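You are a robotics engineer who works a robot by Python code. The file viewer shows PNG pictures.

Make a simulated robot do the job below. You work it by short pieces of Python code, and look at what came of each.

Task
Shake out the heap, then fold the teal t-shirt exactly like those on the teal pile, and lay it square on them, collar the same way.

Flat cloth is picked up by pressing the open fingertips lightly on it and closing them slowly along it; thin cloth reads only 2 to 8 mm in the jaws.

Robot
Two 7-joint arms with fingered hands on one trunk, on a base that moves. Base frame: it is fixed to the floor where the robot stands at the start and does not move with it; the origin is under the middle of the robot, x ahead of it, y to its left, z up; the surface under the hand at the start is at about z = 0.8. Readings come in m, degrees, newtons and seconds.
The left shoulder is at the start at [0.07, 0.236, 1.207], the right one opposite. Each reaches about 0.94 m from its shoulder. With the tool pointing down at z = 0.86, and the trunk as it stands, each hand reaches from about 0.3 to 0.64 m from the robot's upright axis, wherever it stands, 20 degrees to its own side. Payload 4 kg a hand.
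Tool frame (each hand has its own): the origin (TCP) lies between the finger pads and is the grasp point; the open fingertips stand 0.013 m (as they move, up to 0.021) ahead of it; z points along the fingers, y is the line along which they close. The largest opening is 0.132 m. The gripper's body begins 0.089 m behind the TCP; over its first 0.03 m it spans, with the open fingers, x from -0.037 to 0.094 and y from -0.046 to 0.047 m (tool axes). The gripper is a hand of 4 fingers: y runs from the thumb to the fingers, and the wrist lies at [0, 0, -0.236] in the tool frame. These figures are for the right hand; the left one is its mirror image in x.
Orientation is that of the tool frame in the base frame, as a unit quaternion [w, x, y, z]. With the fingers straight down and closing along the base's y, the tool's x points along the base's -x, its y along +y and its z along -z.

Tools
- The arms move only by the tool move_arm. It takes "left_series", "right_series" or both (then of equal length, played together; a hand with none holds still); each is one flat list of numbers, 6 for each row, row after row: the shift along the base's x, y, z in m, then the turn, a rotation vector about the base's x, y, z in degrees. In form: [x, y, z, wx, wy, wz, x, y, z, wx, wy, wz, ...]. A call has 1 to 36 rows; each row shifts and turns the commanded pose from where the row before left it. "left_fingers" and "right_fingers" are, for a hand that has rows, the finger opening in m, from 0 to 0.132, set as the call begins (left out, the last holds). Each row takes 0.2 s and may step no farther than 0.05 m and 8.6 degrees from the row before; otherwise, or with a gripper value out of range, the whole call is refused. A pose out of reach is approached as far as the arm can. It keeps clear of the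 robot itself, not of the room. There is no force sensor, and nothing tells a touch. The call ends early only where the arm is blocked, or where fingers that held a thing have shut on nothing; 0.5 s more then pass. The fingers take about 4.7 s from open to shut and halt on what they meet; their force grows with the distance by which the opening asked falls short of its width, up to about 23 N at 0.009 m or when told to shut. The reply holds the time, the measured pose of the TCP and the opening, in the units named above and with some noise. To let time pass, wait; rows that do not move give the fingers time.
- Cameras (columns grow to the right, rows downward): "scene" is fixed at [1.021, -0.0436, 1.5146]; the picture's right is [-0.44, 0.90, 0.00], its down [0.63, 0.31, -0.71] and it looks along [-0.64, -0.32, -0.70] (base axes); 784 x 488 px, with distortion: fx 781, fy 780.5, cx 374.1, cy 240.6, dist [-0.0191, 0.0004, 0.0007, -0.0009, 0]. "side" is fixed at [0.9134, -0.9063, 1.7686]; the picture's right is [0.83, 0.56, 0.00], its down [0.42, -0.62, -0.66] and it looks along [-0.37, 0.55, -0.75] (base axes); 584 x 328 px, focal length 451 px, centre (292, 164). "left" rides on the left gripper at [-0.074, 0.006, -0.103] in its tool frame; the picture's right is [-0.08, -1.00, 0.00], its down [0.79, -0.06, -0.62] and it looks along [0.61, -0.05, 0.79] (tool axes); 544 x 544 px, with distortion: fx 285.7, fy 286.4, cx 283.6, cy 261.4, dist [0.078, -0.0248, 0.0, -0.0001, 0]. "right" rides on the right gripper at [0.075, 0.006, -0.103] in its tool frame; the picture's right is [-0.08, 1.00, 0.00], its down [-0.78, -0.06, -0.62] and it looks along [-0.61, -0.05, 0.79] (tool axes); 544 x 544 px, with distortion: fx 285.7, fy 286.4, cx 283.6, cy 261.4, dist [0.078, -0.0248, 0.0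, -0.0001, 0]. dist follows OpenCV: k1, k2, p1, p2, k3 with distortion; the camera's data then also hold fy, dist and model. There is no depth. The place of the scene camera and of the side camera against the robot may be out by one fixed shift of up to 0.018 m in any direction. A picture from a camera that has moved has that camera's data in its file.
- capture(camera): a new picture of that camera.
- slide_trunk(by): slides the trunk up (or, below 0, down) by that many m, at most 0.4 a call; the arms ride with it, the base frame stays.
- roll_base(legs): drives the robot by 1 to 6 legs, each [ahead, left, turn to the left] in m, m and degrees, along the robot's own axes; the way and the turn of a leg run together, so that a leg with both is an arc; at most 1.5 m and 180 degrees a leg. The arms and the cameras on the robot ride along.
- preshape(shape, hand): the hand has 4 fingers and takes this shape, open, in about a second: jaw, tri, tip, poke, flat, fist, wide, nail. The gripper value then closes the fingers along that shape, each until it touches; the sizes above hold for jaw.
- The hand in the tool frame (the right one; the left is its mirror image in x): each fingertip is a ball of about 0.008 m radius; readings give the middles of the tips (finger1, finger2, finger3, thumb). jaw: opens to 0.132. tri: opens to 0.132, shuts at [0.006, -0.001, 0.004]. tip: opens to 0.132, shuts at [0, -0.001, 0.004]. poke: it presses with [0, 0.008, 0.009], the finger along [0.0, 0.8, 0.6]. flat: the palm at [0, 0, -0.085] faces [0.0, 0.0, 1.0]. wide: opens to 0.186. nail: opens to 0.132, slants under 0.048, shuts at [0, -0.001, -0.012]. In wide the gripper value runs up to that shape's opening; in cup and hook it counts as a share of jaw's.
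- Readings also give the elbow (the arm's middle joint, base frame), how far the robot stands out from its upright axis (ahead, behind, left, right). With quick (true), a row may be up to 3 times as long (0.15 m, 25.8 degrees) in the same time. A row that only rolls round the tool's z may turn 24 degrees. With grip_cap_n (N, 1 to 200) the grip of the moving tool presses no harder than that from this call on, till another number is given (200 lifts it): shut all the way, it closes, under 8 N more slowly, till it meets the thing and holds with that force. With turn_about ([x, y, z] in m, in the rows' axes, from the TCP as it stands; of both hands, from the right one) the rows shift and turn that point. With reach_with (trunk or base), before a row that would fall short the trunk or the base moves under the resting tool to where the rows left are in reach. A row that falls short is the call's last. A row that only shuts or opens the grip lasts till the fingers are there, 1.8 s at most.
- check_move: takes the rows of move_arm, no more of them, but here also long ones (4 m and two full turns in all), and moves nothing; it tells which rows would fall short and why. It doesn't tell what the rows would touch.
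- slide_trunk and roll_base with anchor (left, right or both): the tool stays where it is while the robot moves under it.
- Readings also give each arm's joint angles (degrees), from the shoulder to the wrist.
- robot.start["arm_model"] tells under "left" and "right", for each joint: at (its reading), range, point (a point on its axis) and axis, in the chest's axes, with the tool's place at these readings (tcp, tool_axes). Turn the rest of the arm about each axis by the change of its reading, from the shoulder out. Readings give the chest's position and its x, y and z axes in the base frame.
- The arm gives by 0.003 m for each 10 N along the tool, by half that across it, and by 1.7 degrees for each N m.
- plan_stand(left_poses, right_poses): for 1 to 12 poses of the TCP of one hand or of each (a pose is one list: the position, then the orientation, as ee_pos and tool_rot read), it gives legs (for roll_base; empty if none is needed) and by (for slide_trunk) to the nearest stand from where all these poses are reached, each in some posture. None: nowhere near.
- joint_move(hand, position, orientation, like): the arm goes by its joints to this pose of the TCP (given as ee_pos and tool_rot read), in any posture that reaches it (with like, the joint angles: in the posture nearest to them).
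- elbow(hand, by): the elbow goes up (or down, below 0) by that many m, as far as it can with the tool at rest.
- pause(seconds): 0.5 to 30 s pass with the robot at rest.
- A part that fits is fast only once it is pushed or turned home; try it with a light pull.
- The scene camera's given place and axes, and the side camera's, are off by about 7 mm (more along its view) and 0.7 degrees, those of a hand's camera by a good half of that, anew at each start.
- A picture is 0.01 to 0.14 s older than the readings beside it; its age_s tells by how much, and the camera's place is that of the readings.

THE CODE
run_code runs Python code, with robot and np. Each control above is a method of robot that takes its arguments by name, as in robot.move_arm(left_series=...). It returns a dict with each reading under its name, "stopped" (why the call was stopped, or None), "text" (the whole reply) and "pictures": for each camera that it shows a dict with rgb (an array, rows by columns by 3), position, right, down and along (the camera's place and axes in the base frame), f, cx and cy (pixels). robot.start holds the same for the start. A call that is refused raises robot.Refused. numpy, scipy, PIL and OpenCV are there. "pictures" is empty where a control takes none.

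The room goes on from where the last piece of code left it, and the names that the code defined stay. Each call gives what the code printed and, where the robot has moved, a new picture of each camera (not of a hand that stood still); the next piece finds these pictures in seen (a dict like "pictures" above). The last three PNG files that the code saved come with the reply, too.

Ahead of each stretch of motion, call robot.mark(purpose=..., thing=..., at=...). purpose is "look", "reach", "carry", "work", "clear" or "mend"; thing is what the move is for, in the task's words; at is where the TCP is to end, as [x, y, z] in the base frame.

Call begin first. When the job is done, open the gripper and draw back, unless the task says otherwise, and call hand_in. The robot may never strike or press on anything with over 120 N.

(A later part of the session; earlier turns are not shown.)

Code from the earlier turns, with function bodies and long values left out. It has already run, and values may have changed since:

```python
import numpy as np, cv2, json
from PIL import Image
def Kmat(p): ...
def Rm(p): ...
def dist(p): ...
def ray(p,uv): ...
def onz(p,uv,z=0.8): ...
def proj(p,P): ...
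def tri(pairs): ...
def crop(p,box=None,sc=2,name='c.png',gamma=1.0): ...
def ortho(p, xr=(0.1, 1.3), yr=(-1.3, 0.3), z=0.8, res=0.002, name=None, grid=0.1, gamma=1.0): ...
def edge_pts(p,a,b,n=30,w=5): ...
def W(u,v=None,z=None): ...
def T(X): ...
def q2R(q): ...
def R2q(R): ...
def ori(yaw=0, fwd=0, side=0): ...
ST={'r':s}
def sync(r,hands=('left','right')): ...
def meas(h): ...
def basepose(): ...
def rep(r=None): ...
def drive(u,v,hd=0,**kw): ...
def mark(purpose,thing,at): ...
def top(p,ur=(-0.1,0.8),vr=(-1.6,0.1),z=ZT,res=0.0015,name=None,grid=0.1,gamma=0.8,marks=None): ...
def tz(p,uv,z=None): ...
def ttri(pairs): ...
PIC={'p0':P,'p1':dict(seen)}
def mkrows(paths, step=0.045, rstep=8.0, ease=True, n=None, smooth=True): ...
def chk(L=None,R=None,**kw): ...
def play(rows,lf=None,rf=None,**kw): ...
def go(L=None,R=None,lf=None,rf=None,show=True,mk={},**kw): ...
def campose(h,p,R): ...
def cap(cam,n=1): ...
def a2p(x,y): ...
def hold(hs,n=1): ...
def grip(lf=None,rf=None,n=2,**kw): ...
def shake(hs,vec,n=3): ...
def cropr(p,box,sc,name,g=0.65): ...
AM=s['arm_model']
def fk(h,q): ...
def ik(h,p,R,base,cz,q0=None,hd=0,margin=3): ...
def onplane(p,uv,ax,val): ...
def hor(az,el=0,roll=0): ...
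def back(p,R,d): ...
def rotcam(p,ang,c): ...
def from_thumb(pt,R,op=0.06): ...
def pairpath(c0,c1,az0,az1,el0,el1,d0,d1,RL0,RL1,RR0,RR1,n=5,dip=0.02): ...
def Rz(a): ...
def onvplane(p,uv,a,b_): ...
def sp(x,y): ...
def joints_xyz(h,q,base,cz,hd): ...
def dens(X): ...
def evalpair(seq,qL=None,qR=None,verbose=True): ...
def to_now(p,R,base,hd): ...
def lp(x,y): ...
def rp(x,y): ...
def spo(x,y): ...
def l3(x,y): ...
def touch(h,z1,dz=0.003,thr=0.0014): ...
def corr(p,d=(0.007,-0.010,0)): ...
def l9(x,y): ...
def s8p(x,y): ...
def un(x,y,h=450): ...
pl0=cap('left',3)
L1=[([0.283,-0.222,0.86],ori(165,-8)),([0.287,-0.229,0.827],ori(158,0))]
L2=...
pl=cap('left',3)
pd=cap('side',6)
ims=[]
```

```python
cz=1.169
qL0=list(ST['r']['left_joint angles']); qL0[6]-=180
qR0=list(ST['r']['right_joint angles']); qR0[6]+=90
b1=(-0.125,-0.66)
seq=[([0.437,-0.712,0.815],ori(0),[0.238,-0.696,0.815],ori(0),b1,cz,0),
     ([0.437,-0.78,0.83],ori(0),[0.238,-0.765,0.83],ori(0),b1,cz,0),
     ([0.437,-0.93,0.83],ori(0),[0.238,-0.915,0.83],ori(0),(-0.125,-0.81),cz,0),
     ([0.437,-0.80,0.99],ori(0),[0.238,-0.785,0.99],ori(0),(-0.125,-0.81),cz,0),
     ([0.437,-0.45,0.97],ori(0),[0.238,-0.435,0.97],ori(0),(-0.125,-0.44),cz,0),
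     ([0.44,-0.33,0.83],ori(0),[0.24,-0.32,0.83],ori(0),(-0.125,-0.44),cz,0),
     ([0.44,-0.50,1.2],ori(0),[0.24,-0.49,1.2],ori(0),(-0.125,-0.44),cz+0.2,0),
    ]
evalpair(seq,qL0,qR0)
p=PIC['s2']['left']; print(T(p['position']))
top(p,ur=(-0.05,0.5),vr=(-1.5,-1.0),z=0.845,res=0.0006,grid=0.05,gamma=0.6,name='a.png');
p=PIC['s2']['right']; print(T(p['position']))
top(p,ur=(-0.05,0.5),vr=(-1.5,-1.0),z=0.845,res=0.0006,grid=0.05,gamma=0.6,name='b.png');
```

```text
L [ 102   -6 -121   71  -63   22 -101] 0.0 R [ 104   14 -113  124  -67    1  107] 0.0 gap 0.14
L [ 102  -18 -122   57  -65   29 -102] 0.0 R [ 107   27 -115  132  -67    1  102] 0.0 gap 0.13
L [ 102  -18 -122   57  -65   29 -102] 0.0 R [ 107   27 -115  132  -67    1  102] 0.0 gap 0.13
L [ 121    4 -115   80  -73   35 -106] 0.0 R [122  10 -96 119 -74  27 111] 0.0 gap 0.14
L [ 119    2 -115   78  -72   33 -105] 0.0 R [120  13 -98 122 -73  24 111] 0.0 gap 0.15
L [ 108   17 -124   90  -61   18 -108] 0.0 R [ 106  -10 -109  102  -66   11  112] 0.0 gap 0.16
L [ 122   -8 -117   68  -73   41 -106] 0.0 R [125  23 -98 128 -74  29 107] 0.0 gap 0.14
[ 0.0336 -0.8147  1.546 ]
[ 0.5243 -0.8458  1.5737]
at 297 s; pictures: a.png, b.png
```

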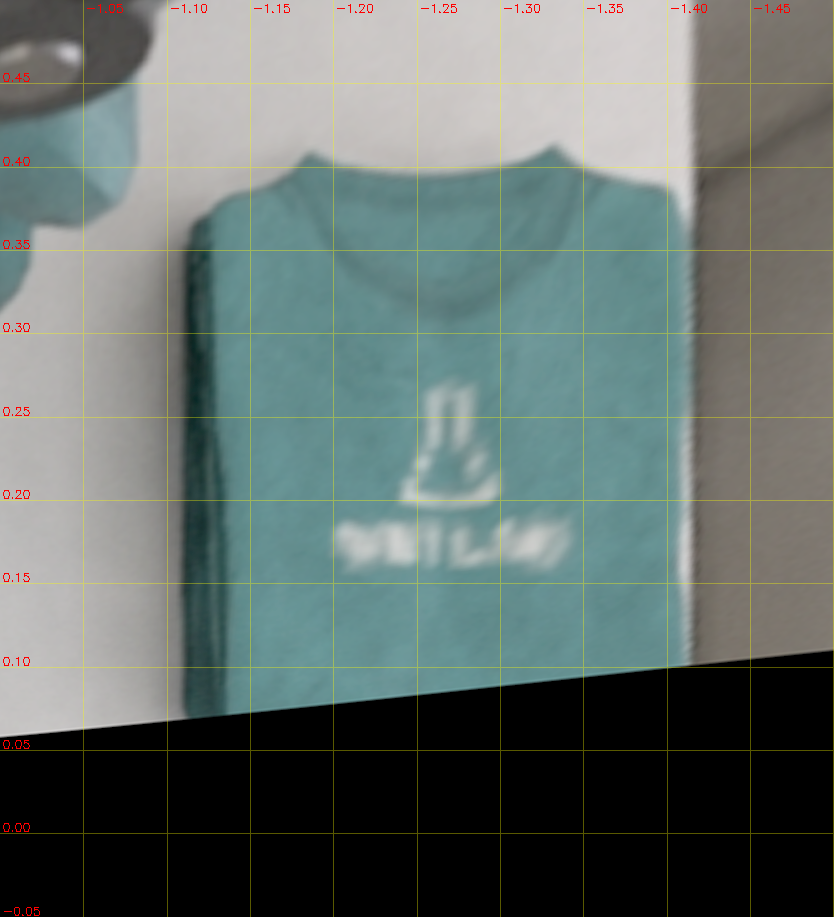

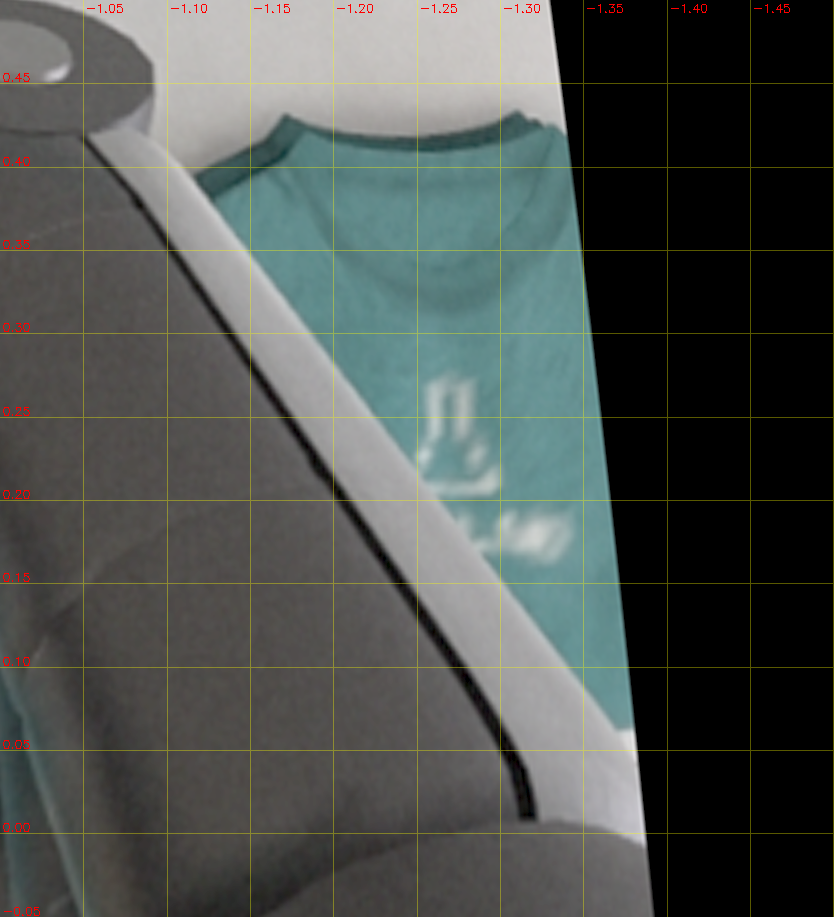

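```python
for hd in (-20,-30):
  for dv in (0.12,0.05,-0.03,-0.1):
    print('hd',hd,'base v - hands v',dv)
    b=(-0.14,-0.70+dv)
    evalpair([([0.437,-0.712,0.815],ori(0),[0.238,-0.696,0.815],ori(0),b,cz,hd),([0.437,-0.712,1.0],ori(0),[0.238,-0.696,1.0],ori(0),b,cz,hd)],qL0,qR0)
```

```text
hd -20 base v - hands v 0.12
L [ 103   11 -121   79  -64   18  -91] 0.0 R [ 104    6 -112  112  -66    5   85] 0.0 gap 0.17
L [ 121   11 -116   78  -78   33  -96] 0.0 R [122  11 -97 113 -76  28  84] 0.0 gap 0.16
hd -20 base v - hands v 0.05
L [ 105   22 -123   91  -63   14  -92] 0.0 R [ 102   -5 -109  106  -67    7   90] 0.0 gap 0.18
L [ 123   22 -117   90  -77   31  -96] 0.0 R [120   0 -93 107 -78  28  89] 0.0 gap 0.16
hd -20 base v - hands v -0.03
L [ 109   33 -126  100  -62   11  -96] 0.0 R [ 102  -17 -107   96  -68    9   93] 0.0 gap 0.18
L [ 128   34 -120  100  -78   29  -99] 0.0 R [120 -12 -90  96 -80  28  91] 0.0 gap 0.16
hd -20 base v - hands v -0.1
L [ 112   43 -130  105  -62    9 -101] 0.0 R [ 88 -20 -96  88 -81  -2  88] 0.027 gap 0.18
L [ 132   43 -124  105  -79   27 -105] 0.0 R [130 -20 -96  91 -64  36  98] 0.014 gap 0.17
hd -30 base v - hands v 0.12
L [ 106   26 -123   92  -64   13  -86] 0.0 R [ 103   -5 -111  103  -66    8   78] 0.0 gap 0.19
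L [ 124   26 -117   91  -79   30  -90] 0.0 R [121   0 -95 104 -77  29  76] 0.0 gap 0.17
hd -30 base v - hands v 0.05
L [ 109   37 -126  101  -63   10  -88] 0.0 R [ 103  -15 -108   97  -67   10   83] 0.0 gap 0.19
L [ 128   37 -120  101  -79   28  -91] 0.0 R [120 -10 -91  98 -78  29  81] 0.0 gap 0.17
hd -30 base v - hands v -0.03
L [ 114   49 -131  109  -63    7  -93] 0.0 R [ 88 -20 -96  90 -81  -2  80] 0.023 gap 0.19
L [ 135   48 -125  110  -81   26  -96] 0.0 R [131 -20 -96  93 -63  37  90] 0.008 gap 0.18
hd -30 base v - hands v -0.1
L [ 118   60 -136  113  -66    5 -101] 0.0 R [ 82 -20 -92  90 -81  -8  79] 0.069 gap 0.21
L [ 146   56 -138  114  -81   26 -102] 0.0 R [135 -20 -96  96 -53  36  99] 0.052 gap 0.20
at 297 s; pictures: none, as the robot has not moved
```

```python
mark('clear','near flap hem corner of the teal t-shirt',[0.238,-0.696,0.89])
grip(rf=0.034,n=1)
mark('reach','hem of the teal t-shirt',[0.238,-0.696,0.815])
go(L=[([0.40,-0.225,0.915],ori(150,-10)),([0.415,-0.245,0.92],ori(85,-4)),([0.433,-0.268,0.92],ori(20,0))],
   R=[([0.297,-0.70,0.87],ori(80,0)),([0.27,-0.70,0.895],ori(40,0)),([0.238,-0.696,0.90],ori(0,0))],lf=0.1,rf=0.1,show=False)
r=robot.preshape(shape='jaw',hand='left'); r=robot.preshape(shape='jaw',hand='right'); ST['r']=r
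drive(-0.14,-0.62,-20,anchor='right')
pr=cap('right',3); ps=cap('scene',4); pl=cap('left',3); pd=cap('side',4)
a=top(corr(ps),ur=(0.1,0.55),vr=(-0.8,0.0),z=0.808,res=0.001,grid=0.05,gamma=0.6)
b=top(corr(pd),ur=(0.1,0.55),vr=(-0.8,0.0),z=0.808,res=0.001,grid=0.05,gamma=0.6)
Image.fromarray(np.vstack([a,b])).save('c.png')
a=top(pl,ur=(0.15,0.55),vr=(-0.8,-0.5),z=0.806,res=0.0005,grid=0.05,gamma=0.6)
b=top(pr,ur=(0.15,0.55),vr=(-0.8,-0.5),z=0.806,res=0.0005,grid=0.05,gamma=0.6)
Image.fromarray(np.hstack([a,b])).save('a.png')
```

```text
right open 0.0363 [[0.0227, 0.0981, -0.0095], [-0.0002, 0.0255, 0.005], [-0.023, 0.1, -0.0092], [0.0002, -0.0274, 0.0024]] dz [ 0.0001 -0.0012  0.0001]
t 298.7
t 310.1 stopped None base (array([-0.1404, -0.6189]), np.float64(-19.15)) chest z 1.1697
left [ 0.4386 -0.6498  0.9195] z [ 0.  0. -1.] y [-0.01  1.    0.  ] open 0.1317 q [122.1, 24.6, -127.2, 98.0, -63.6, 25.4, -90.1] elb [ 0.31 -0.4   1.33]
right [ 0.2411 -0.6917  0.9001] z [-0. -0. -1.] y [-0.01  1.   -0.  ] open 0.1321 q [115.6, 1.3, -106.4, 112.2, -65.8, 17.8, 91.2] elb [ 0.16 -0.95  1.31]
at 310 s; pictures: scene, right, left, side, c.png, a.png
```

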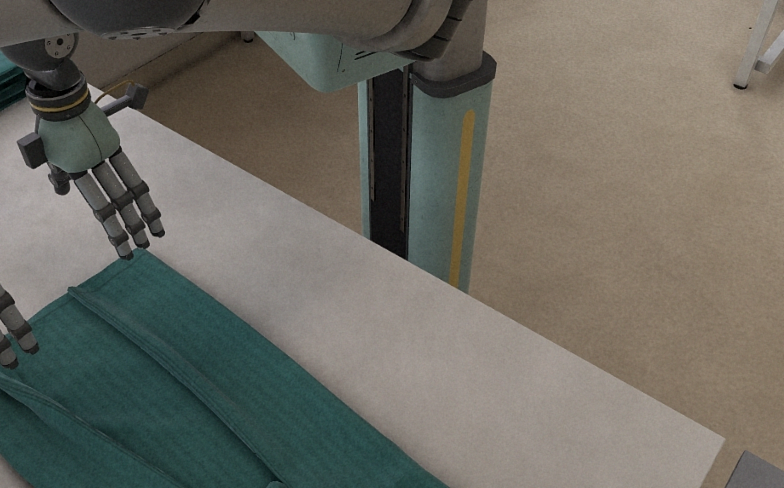

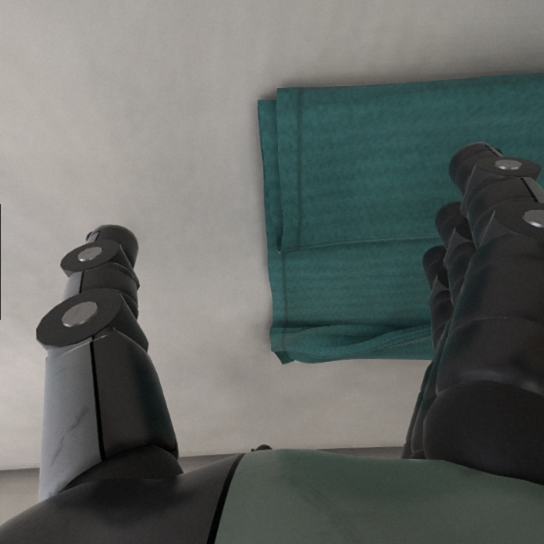

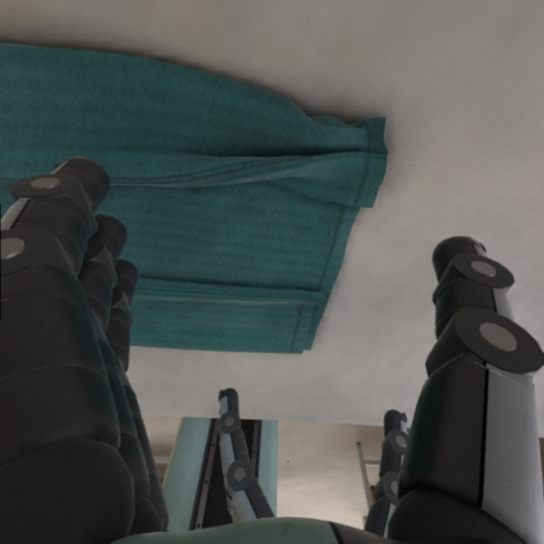

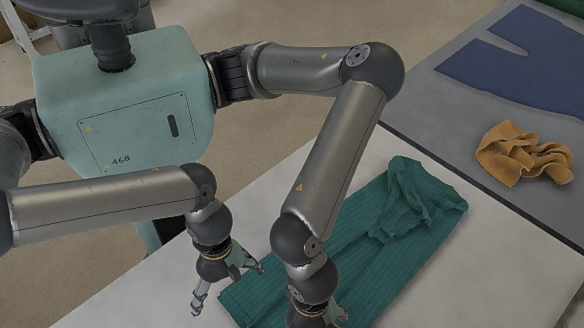

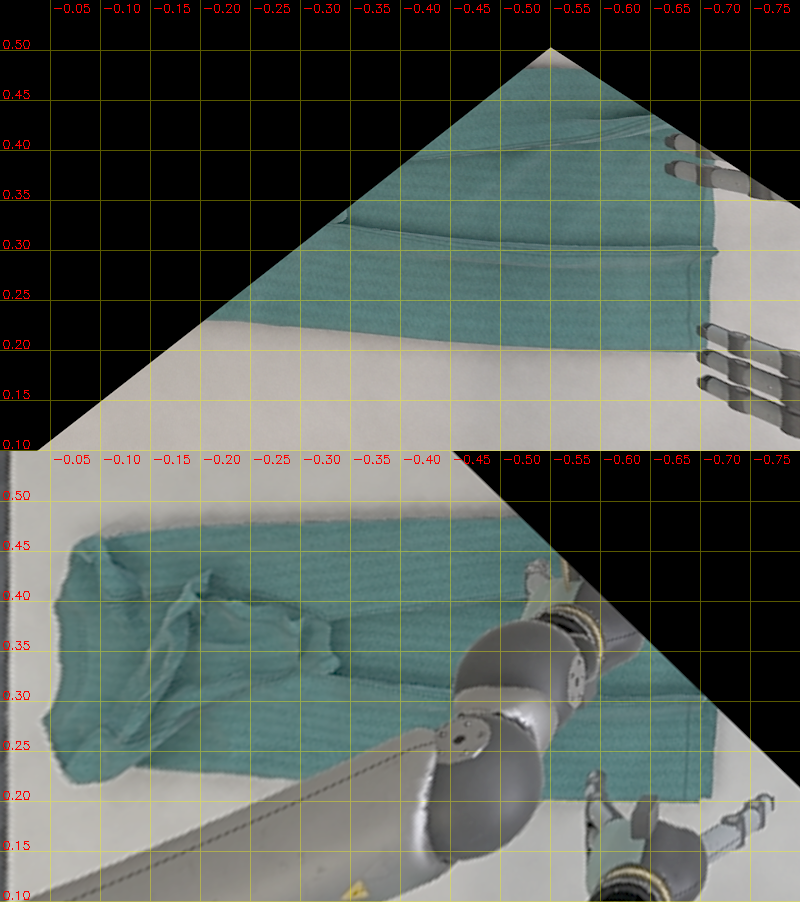

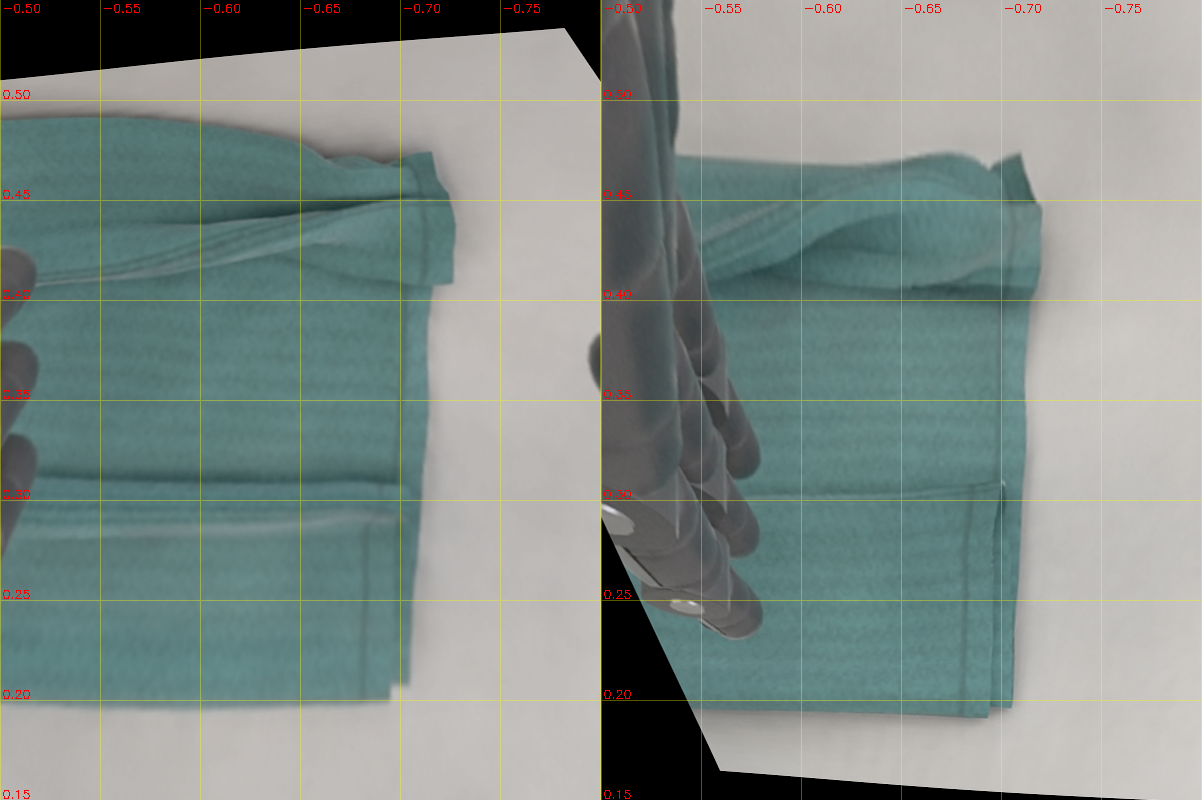

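```python
mark('work','far flap hem corner of the teal t-shirt',[0.392,-0.70,0.823])
L1=[([0.485,-0.69,0.87],ori(0,-8)),([0.49,-0.695,0.823],ori(0,-10))]
R1=[([0.232,-0.692,0.88],ori(0,0)),([0.228,-0.693,0.865],ori(0,0))]
L2=[([0.392,-0.70,0.823],ori(0,-10)),([0.395,-0.705,0.85],ori(0,-10)),([0.436,-0.708,0.865],ori(0,0))]
r=chk(L=L1+L2)
go(L=L1,R=R1,lf=0.036,rf=0.038,mk=dict(n=13),show=False)
print(ST['r']['left_opening'])
go(L=L2,mk=dict(step=0.025))
pr=cap('right',3); ps=cap('scene',4); pl=cap('left',3)
a=top(pl,ur=(0.15,0.55),vr=(-0.8,-0.5),z=0.806,res=0.0005,grid=0.05,gamma=0.6)
b=top(pr,ur=(0.15,0.55),vr=(-0.8,-0.5),z=0.806,res=0.0005,grid=0.05,gamma=0.6)
Image.fromarray(np.hstack([a,b])).save('a.png')
```

```text
9 rows: every row is in reach
left fingertips at the last pose, as now bent (base frame): [[0.793, -0.623, 0.86], [0.771, -0.618, 0.86], [0.749, -0.612, 0.86], [0.74, -0.765, 0.861]]
0.0363
t 315.6 stopped None base (array([-0.1404, -0.6189]), np.float64(-19.15)) chest z 1.1706
left [ 0.4359 -0.7087  0.8648] z [ 0.  0. -1.] y [0. 1. 0.] open 0.0359 q [109.1, 18.1, -118.6, 88.5, -68.0, 18.5, -91.4] elb [ 0.34 -0.45  1.27]
right [ 0.2276 -0.6933  0.8659] z [-0. -0. -1.] y [-0.  1. -0.] open 0.0389 q [111.9, 0.7, -108.7, 114.2, -64.5, 12.7, 93.3] elb [ 0.17 -0.95  1.29]
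at 316 s; pictures: scene, right, left, side, a.png
```

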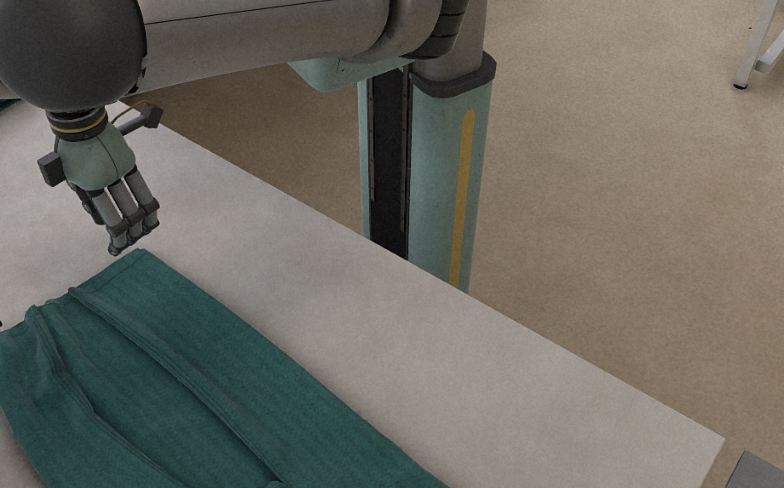

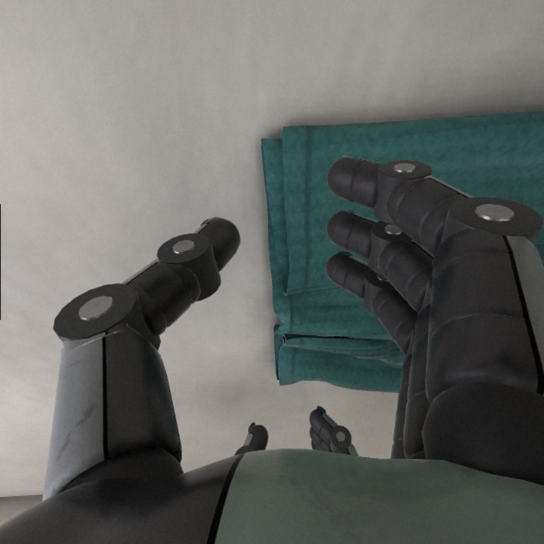

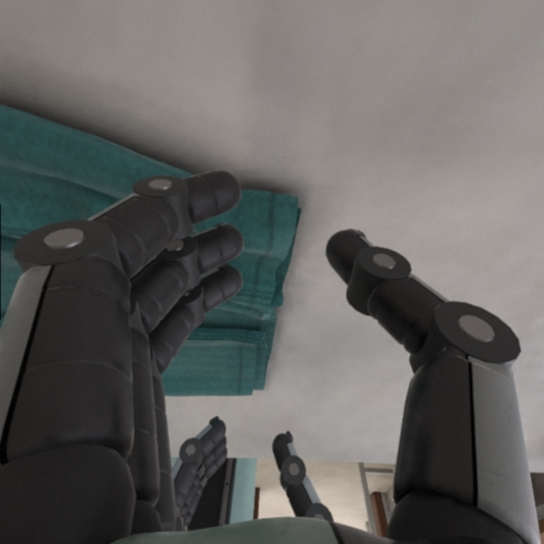

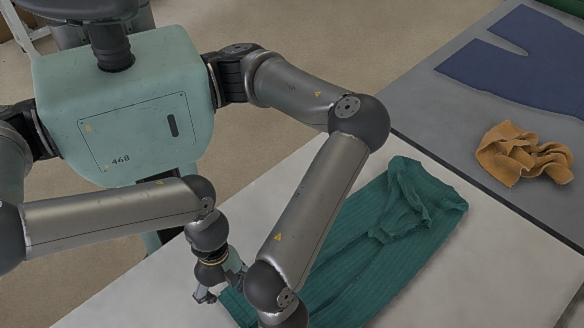

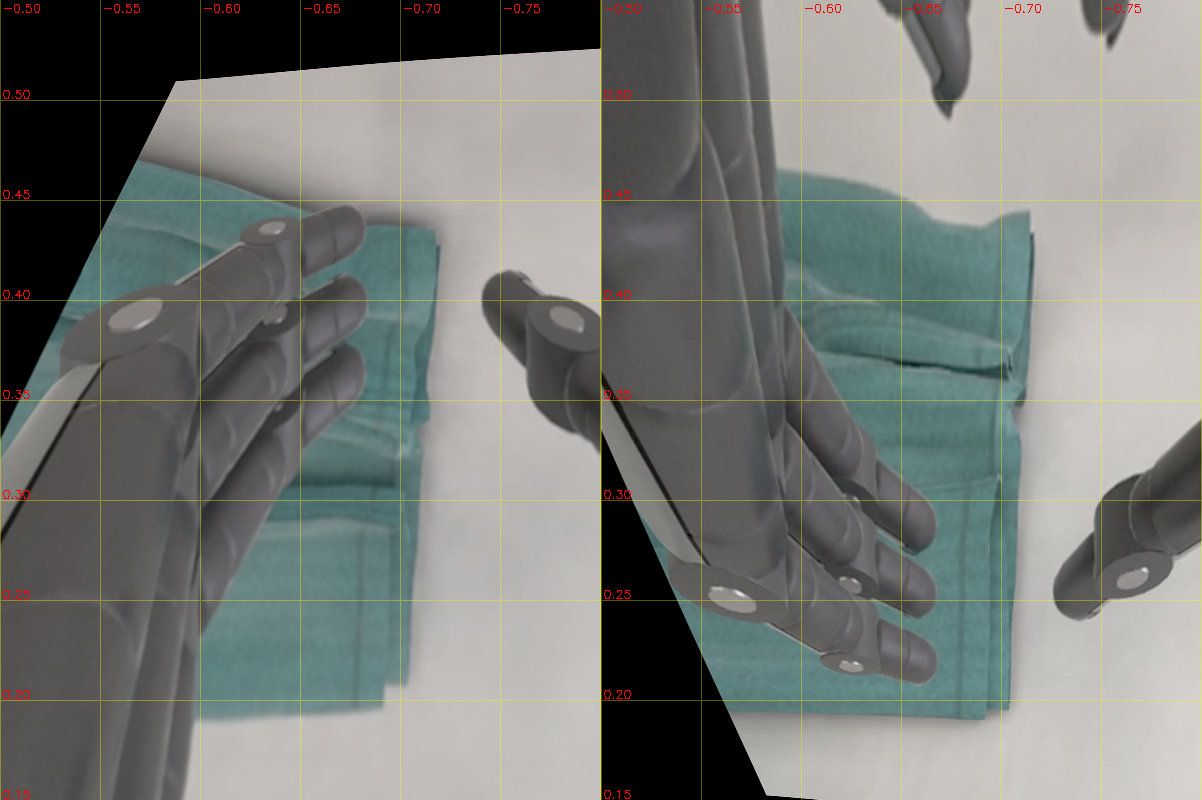

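```python
ps=cap('scene',8)
crop(ps,(0,240,220,488),5,'a.png',0.55)
crop(pr,(240,260,420,400),6,'b.png',0.55)
crop(pl,(0,100,320,400),4,'c.png',0.55)
```

```text
at 316 s; pictures: a.png, b.png, c.png
```

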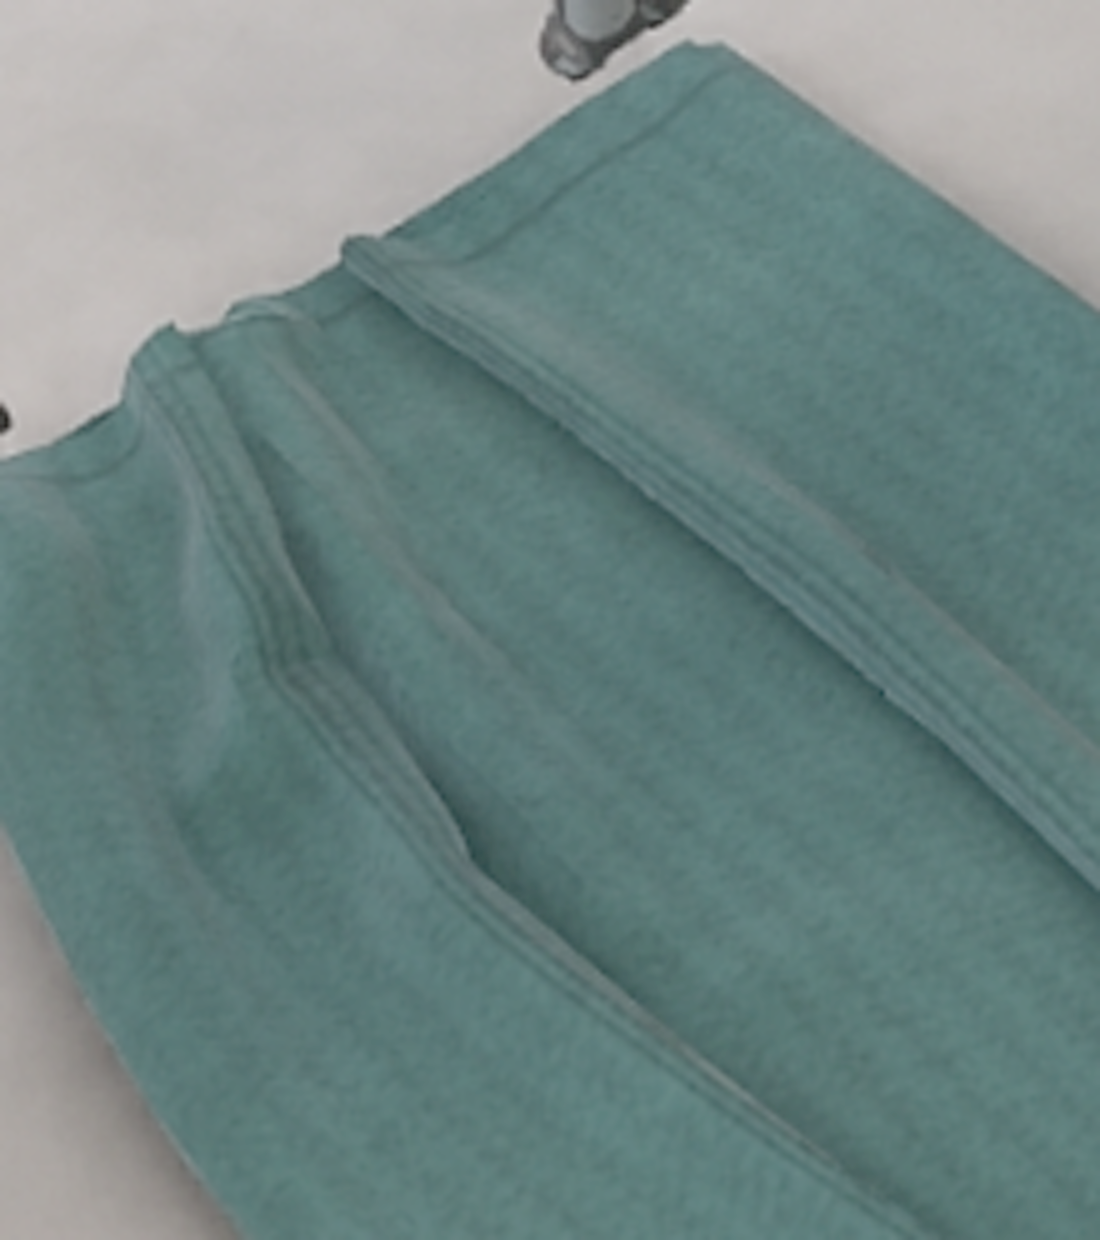

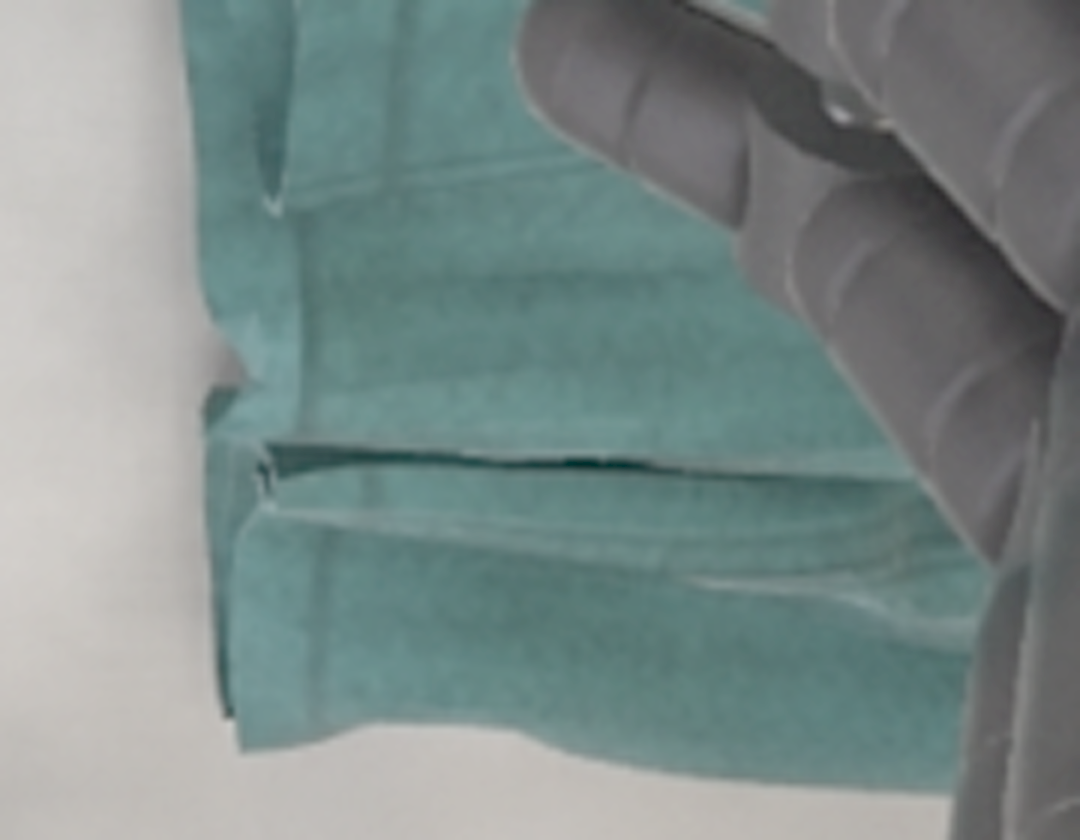

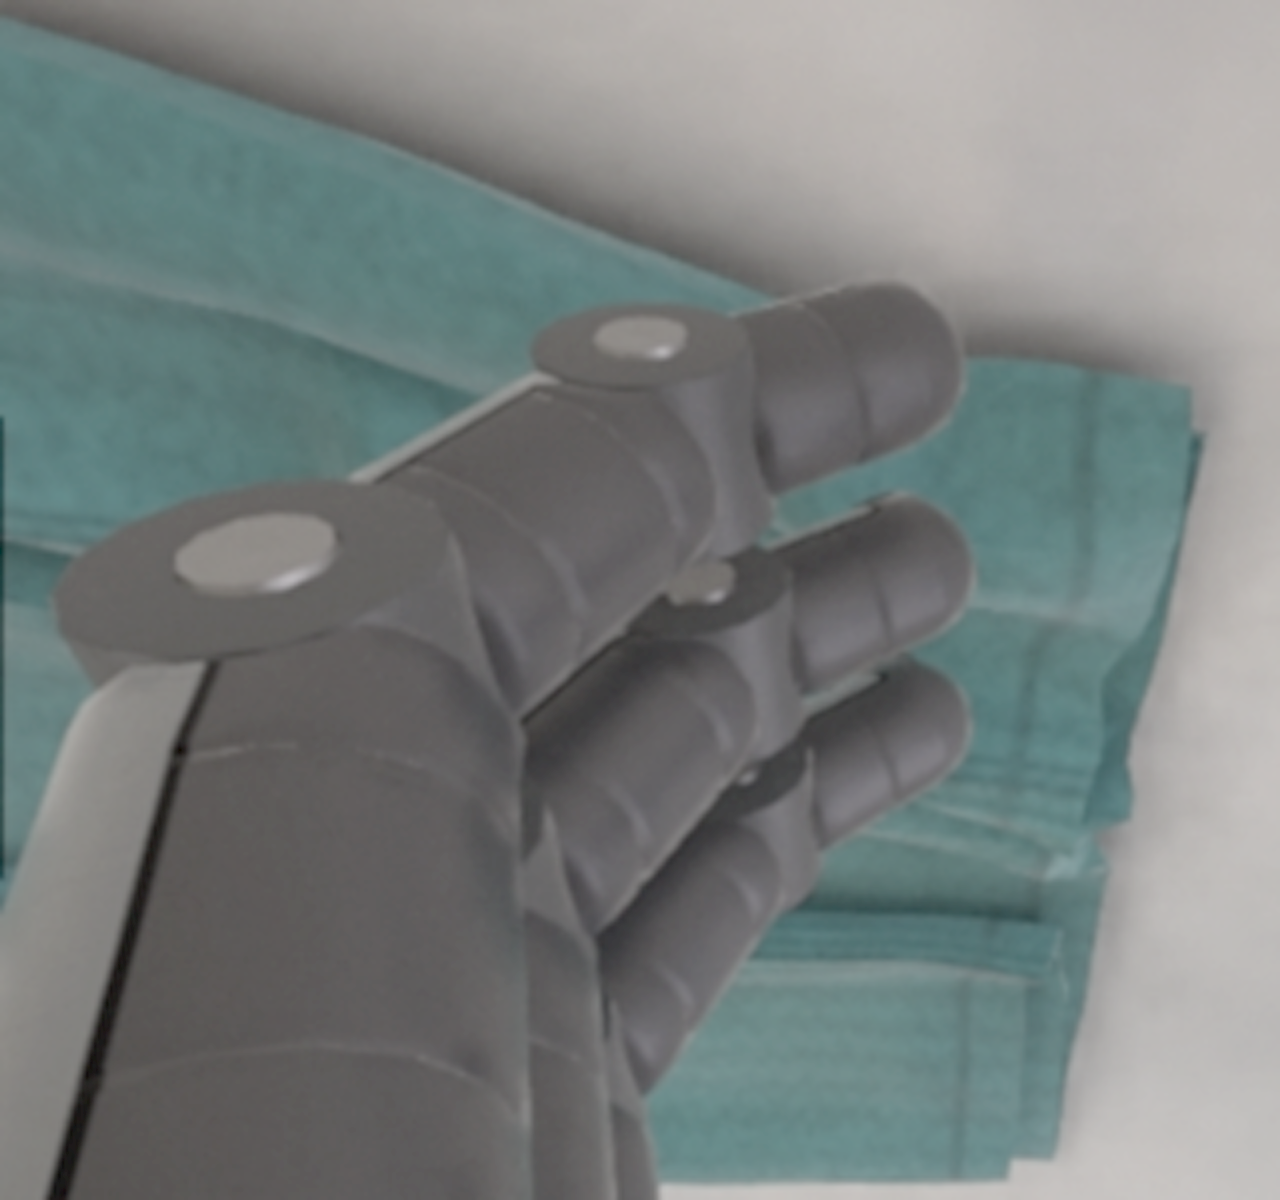

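```python
mark('reach','hem of the teal t-shirt',[0.411,-0.704,0.814])
go(L=[([0.411,-0.704,0.835],ori(0)),([0.411,-0.704,0.814],ori(0))],R=[([0.226,-0.690,0.835],ori(0)),([0.226,-0.690,0.814],ori(0))],mk=dict(step=0.02))
grip(lf=0.0,rf=0.0,n=1)
mark('work','hem of the teal t-shirt',[0.443,-1.0,0.84])
go(L=[([0.415,-0.708,0.835],ori(0)),([0.443,-0.735,0.845],ori(0))],R=[([0.226,-0.694,0.835],ori(0)),([0.228,-0.725,0.845],ori(0))],mk=dict(step=0.02))
pr=cap('right',3); ps=cap('scene',4); pl=cap('left',3)
crop(ps,(0,150,300,488),3,'a.png',0.55)
Image.fromarray(np.hstack([(255*(pl['rgb']/255.)**0.6).astype(np.uint8),(255*(pr['rgb']/255.)**0.6).astype(np.uint8)])).resize((1632,816)).save('b.png')
```

```text
t 316.9 stopped None base (array([-0.1403, -0.6189]), np.float64(-19.15)) chest z 1.171
left [ 0.4104 -0.7043  0.8151] z [ 0.  0. -1.] y [0. 1. 0.] open 0.0363 q [105.1, 18.6, -120.4, 93.1, -63.9, 12.7, -87.3] elb [ 0.34 -0.45  1.24]
right [ 0.2258 -0.6901  0.8153] z [-0.  0. -1.] y [-0.  1.  0.] open 0.0389 q [106.2, -1.5, -113.0, 112.0, -62.4, 6.4, 92.4] elb [ 0.18 -0.94  1.26]
left open 0.0 [[-0.0235, -0.0065, -0.0007], [-0.0002, 0.0142, 0.0062], [0.0232, -0.0069, 0.0009], [0.0001, -0.0041, 0.0026]] dz [-0.0007 -0.0009  0.0015]
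right open 0.0 [[0.0225, -0.0096, -0.0002], [0.0003, 0.0109, 0.0056], [-0.0226, -0.0046, 0.0004], [-0.0004, -0.0066, 0.0013]] dz [-0.0002 -0.      0.0022]
t 319.9
t 321.3 stopped None base (array([-0.1403, -0.6189]), np.float64(-19.15)) chest z 1.1693
left [ 0.4423 -0.7362  0.8454] z [-0.  0. -1.] y [0. 1. 0.] open 0.0 q [106.7, 13.0, -119.9, 82.1, -66.4, 19.4, -92.0] elb [ 0.34 -0.48  1.25]
right [ 0.227  -0.7259  0.8456] z [-0. -0. -1.] y [-0.  1. -0.] open 0.0 q [110.5, 4.9, -112.1, 116.4, -63.2, 9.6, 90.3] elb [ 0.16 -0.98  1.28]
at 322 s; pictures: scene, right, left, side, a.png, b.png
```

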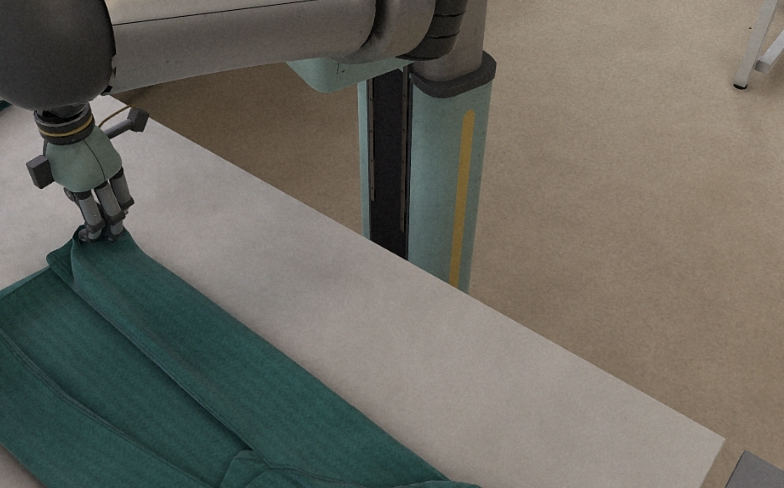

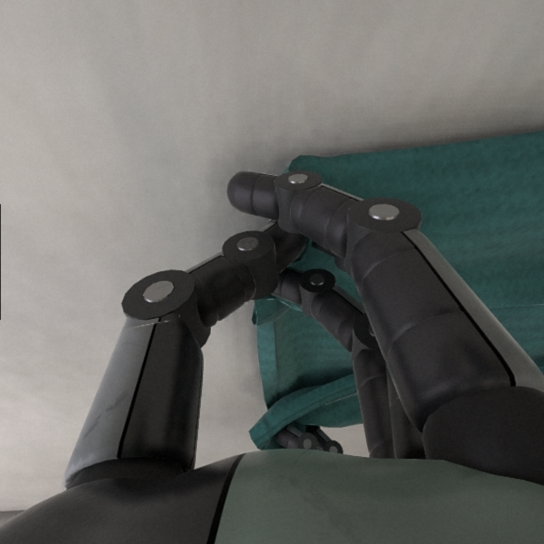

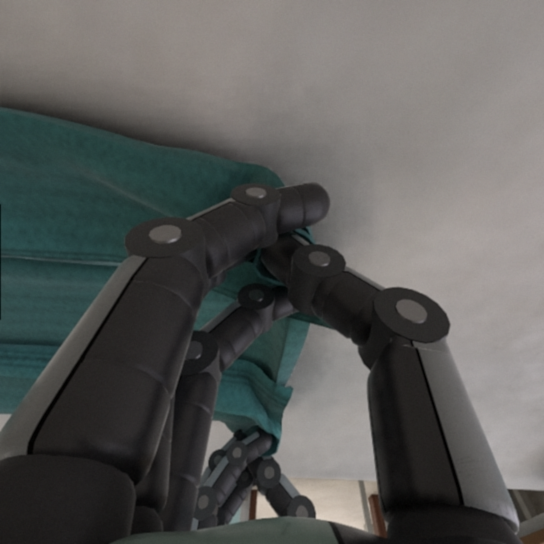

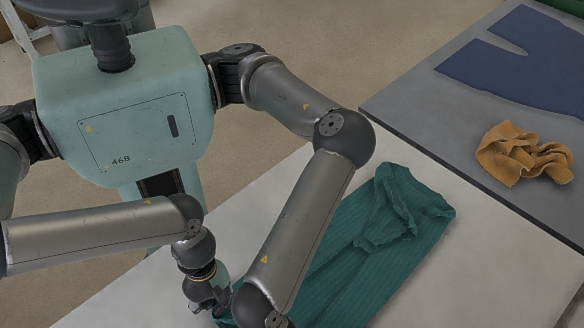

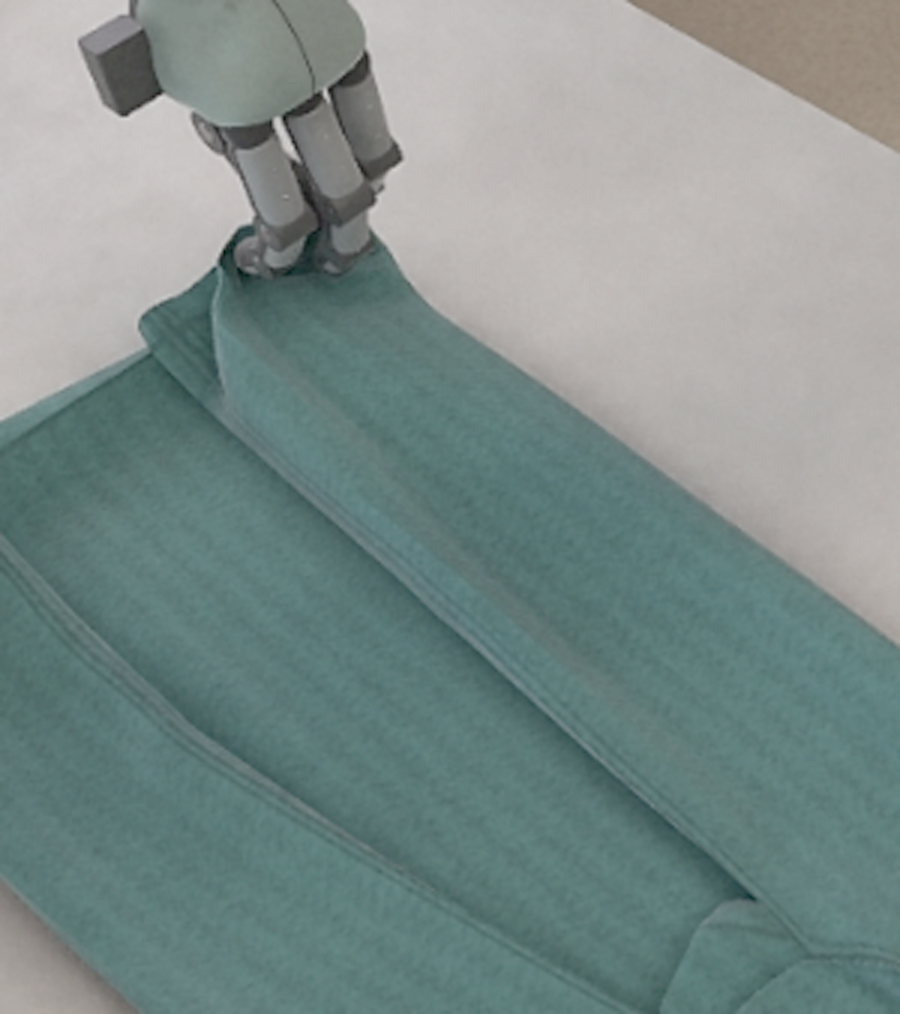

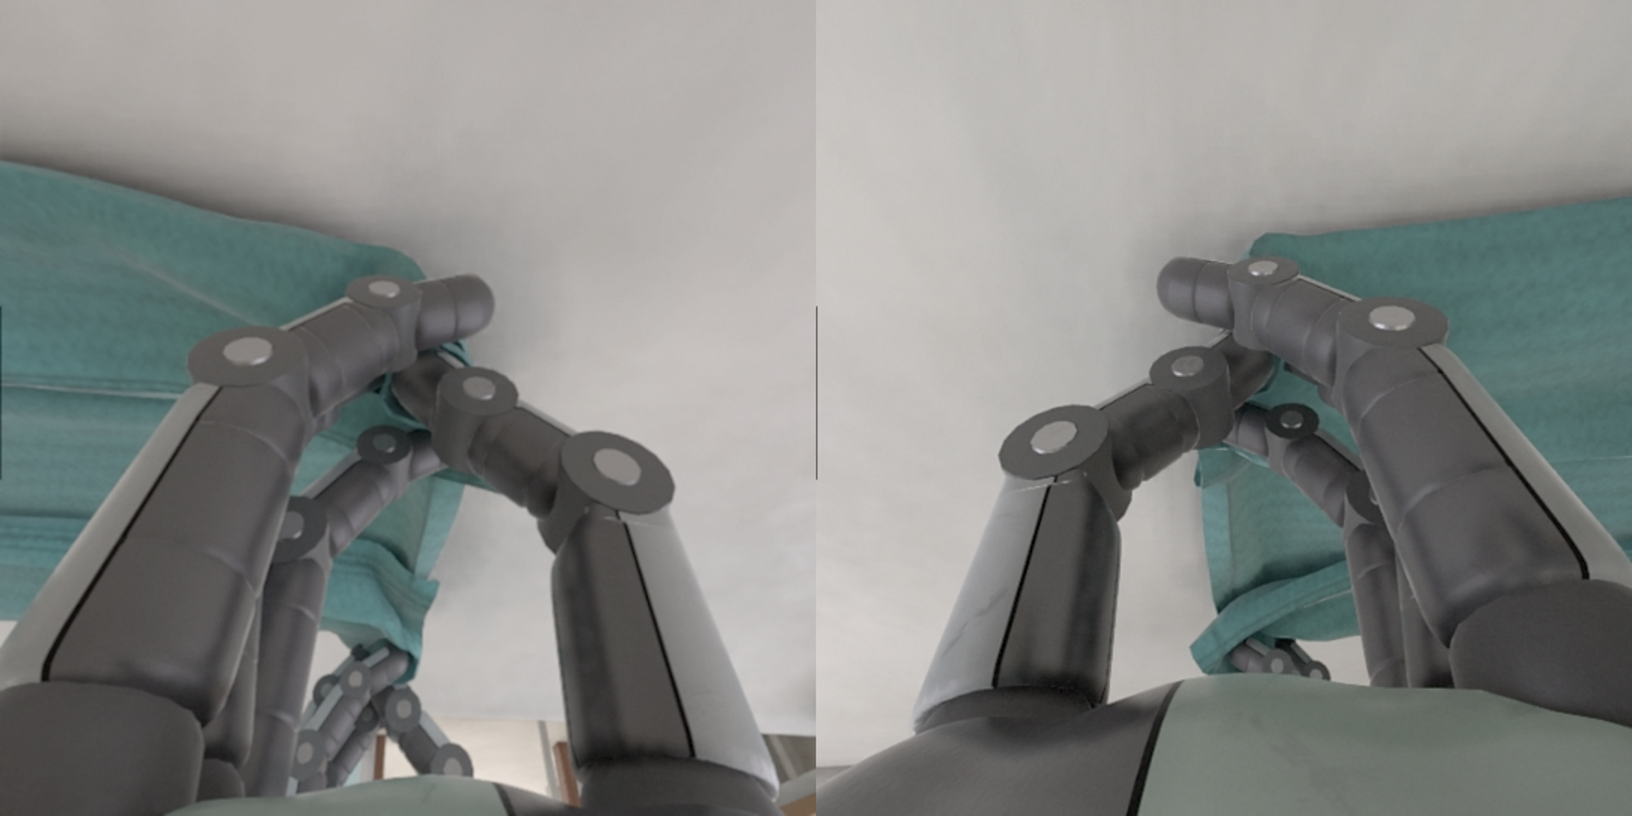

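```python
pl=cap('left',6); pr=cap('right',6)
cropr(pl,(150,300,350,500),5,'a.png',0.55)
cropr(pr,(200,280,400,480),5,'b.png',0.55)
pd=cap('side',6)
a=top(corr(ps),ur=(0.1,0.55),vr=(-0.85,-0.05),z=0.808,res=0.001,grid=0.05,gamma=0.6)
b=top(corr(pd),ur=(0.1,0.55),vr=(-0.85,-0.05),z=0.808,res=0.001,grid=0.05,gamma=0.6)
Image.fromarray(np.vstack([a,b])).save('c.png')
```

```text
at 322 s; pictures: a.png, b.png, c.png
```

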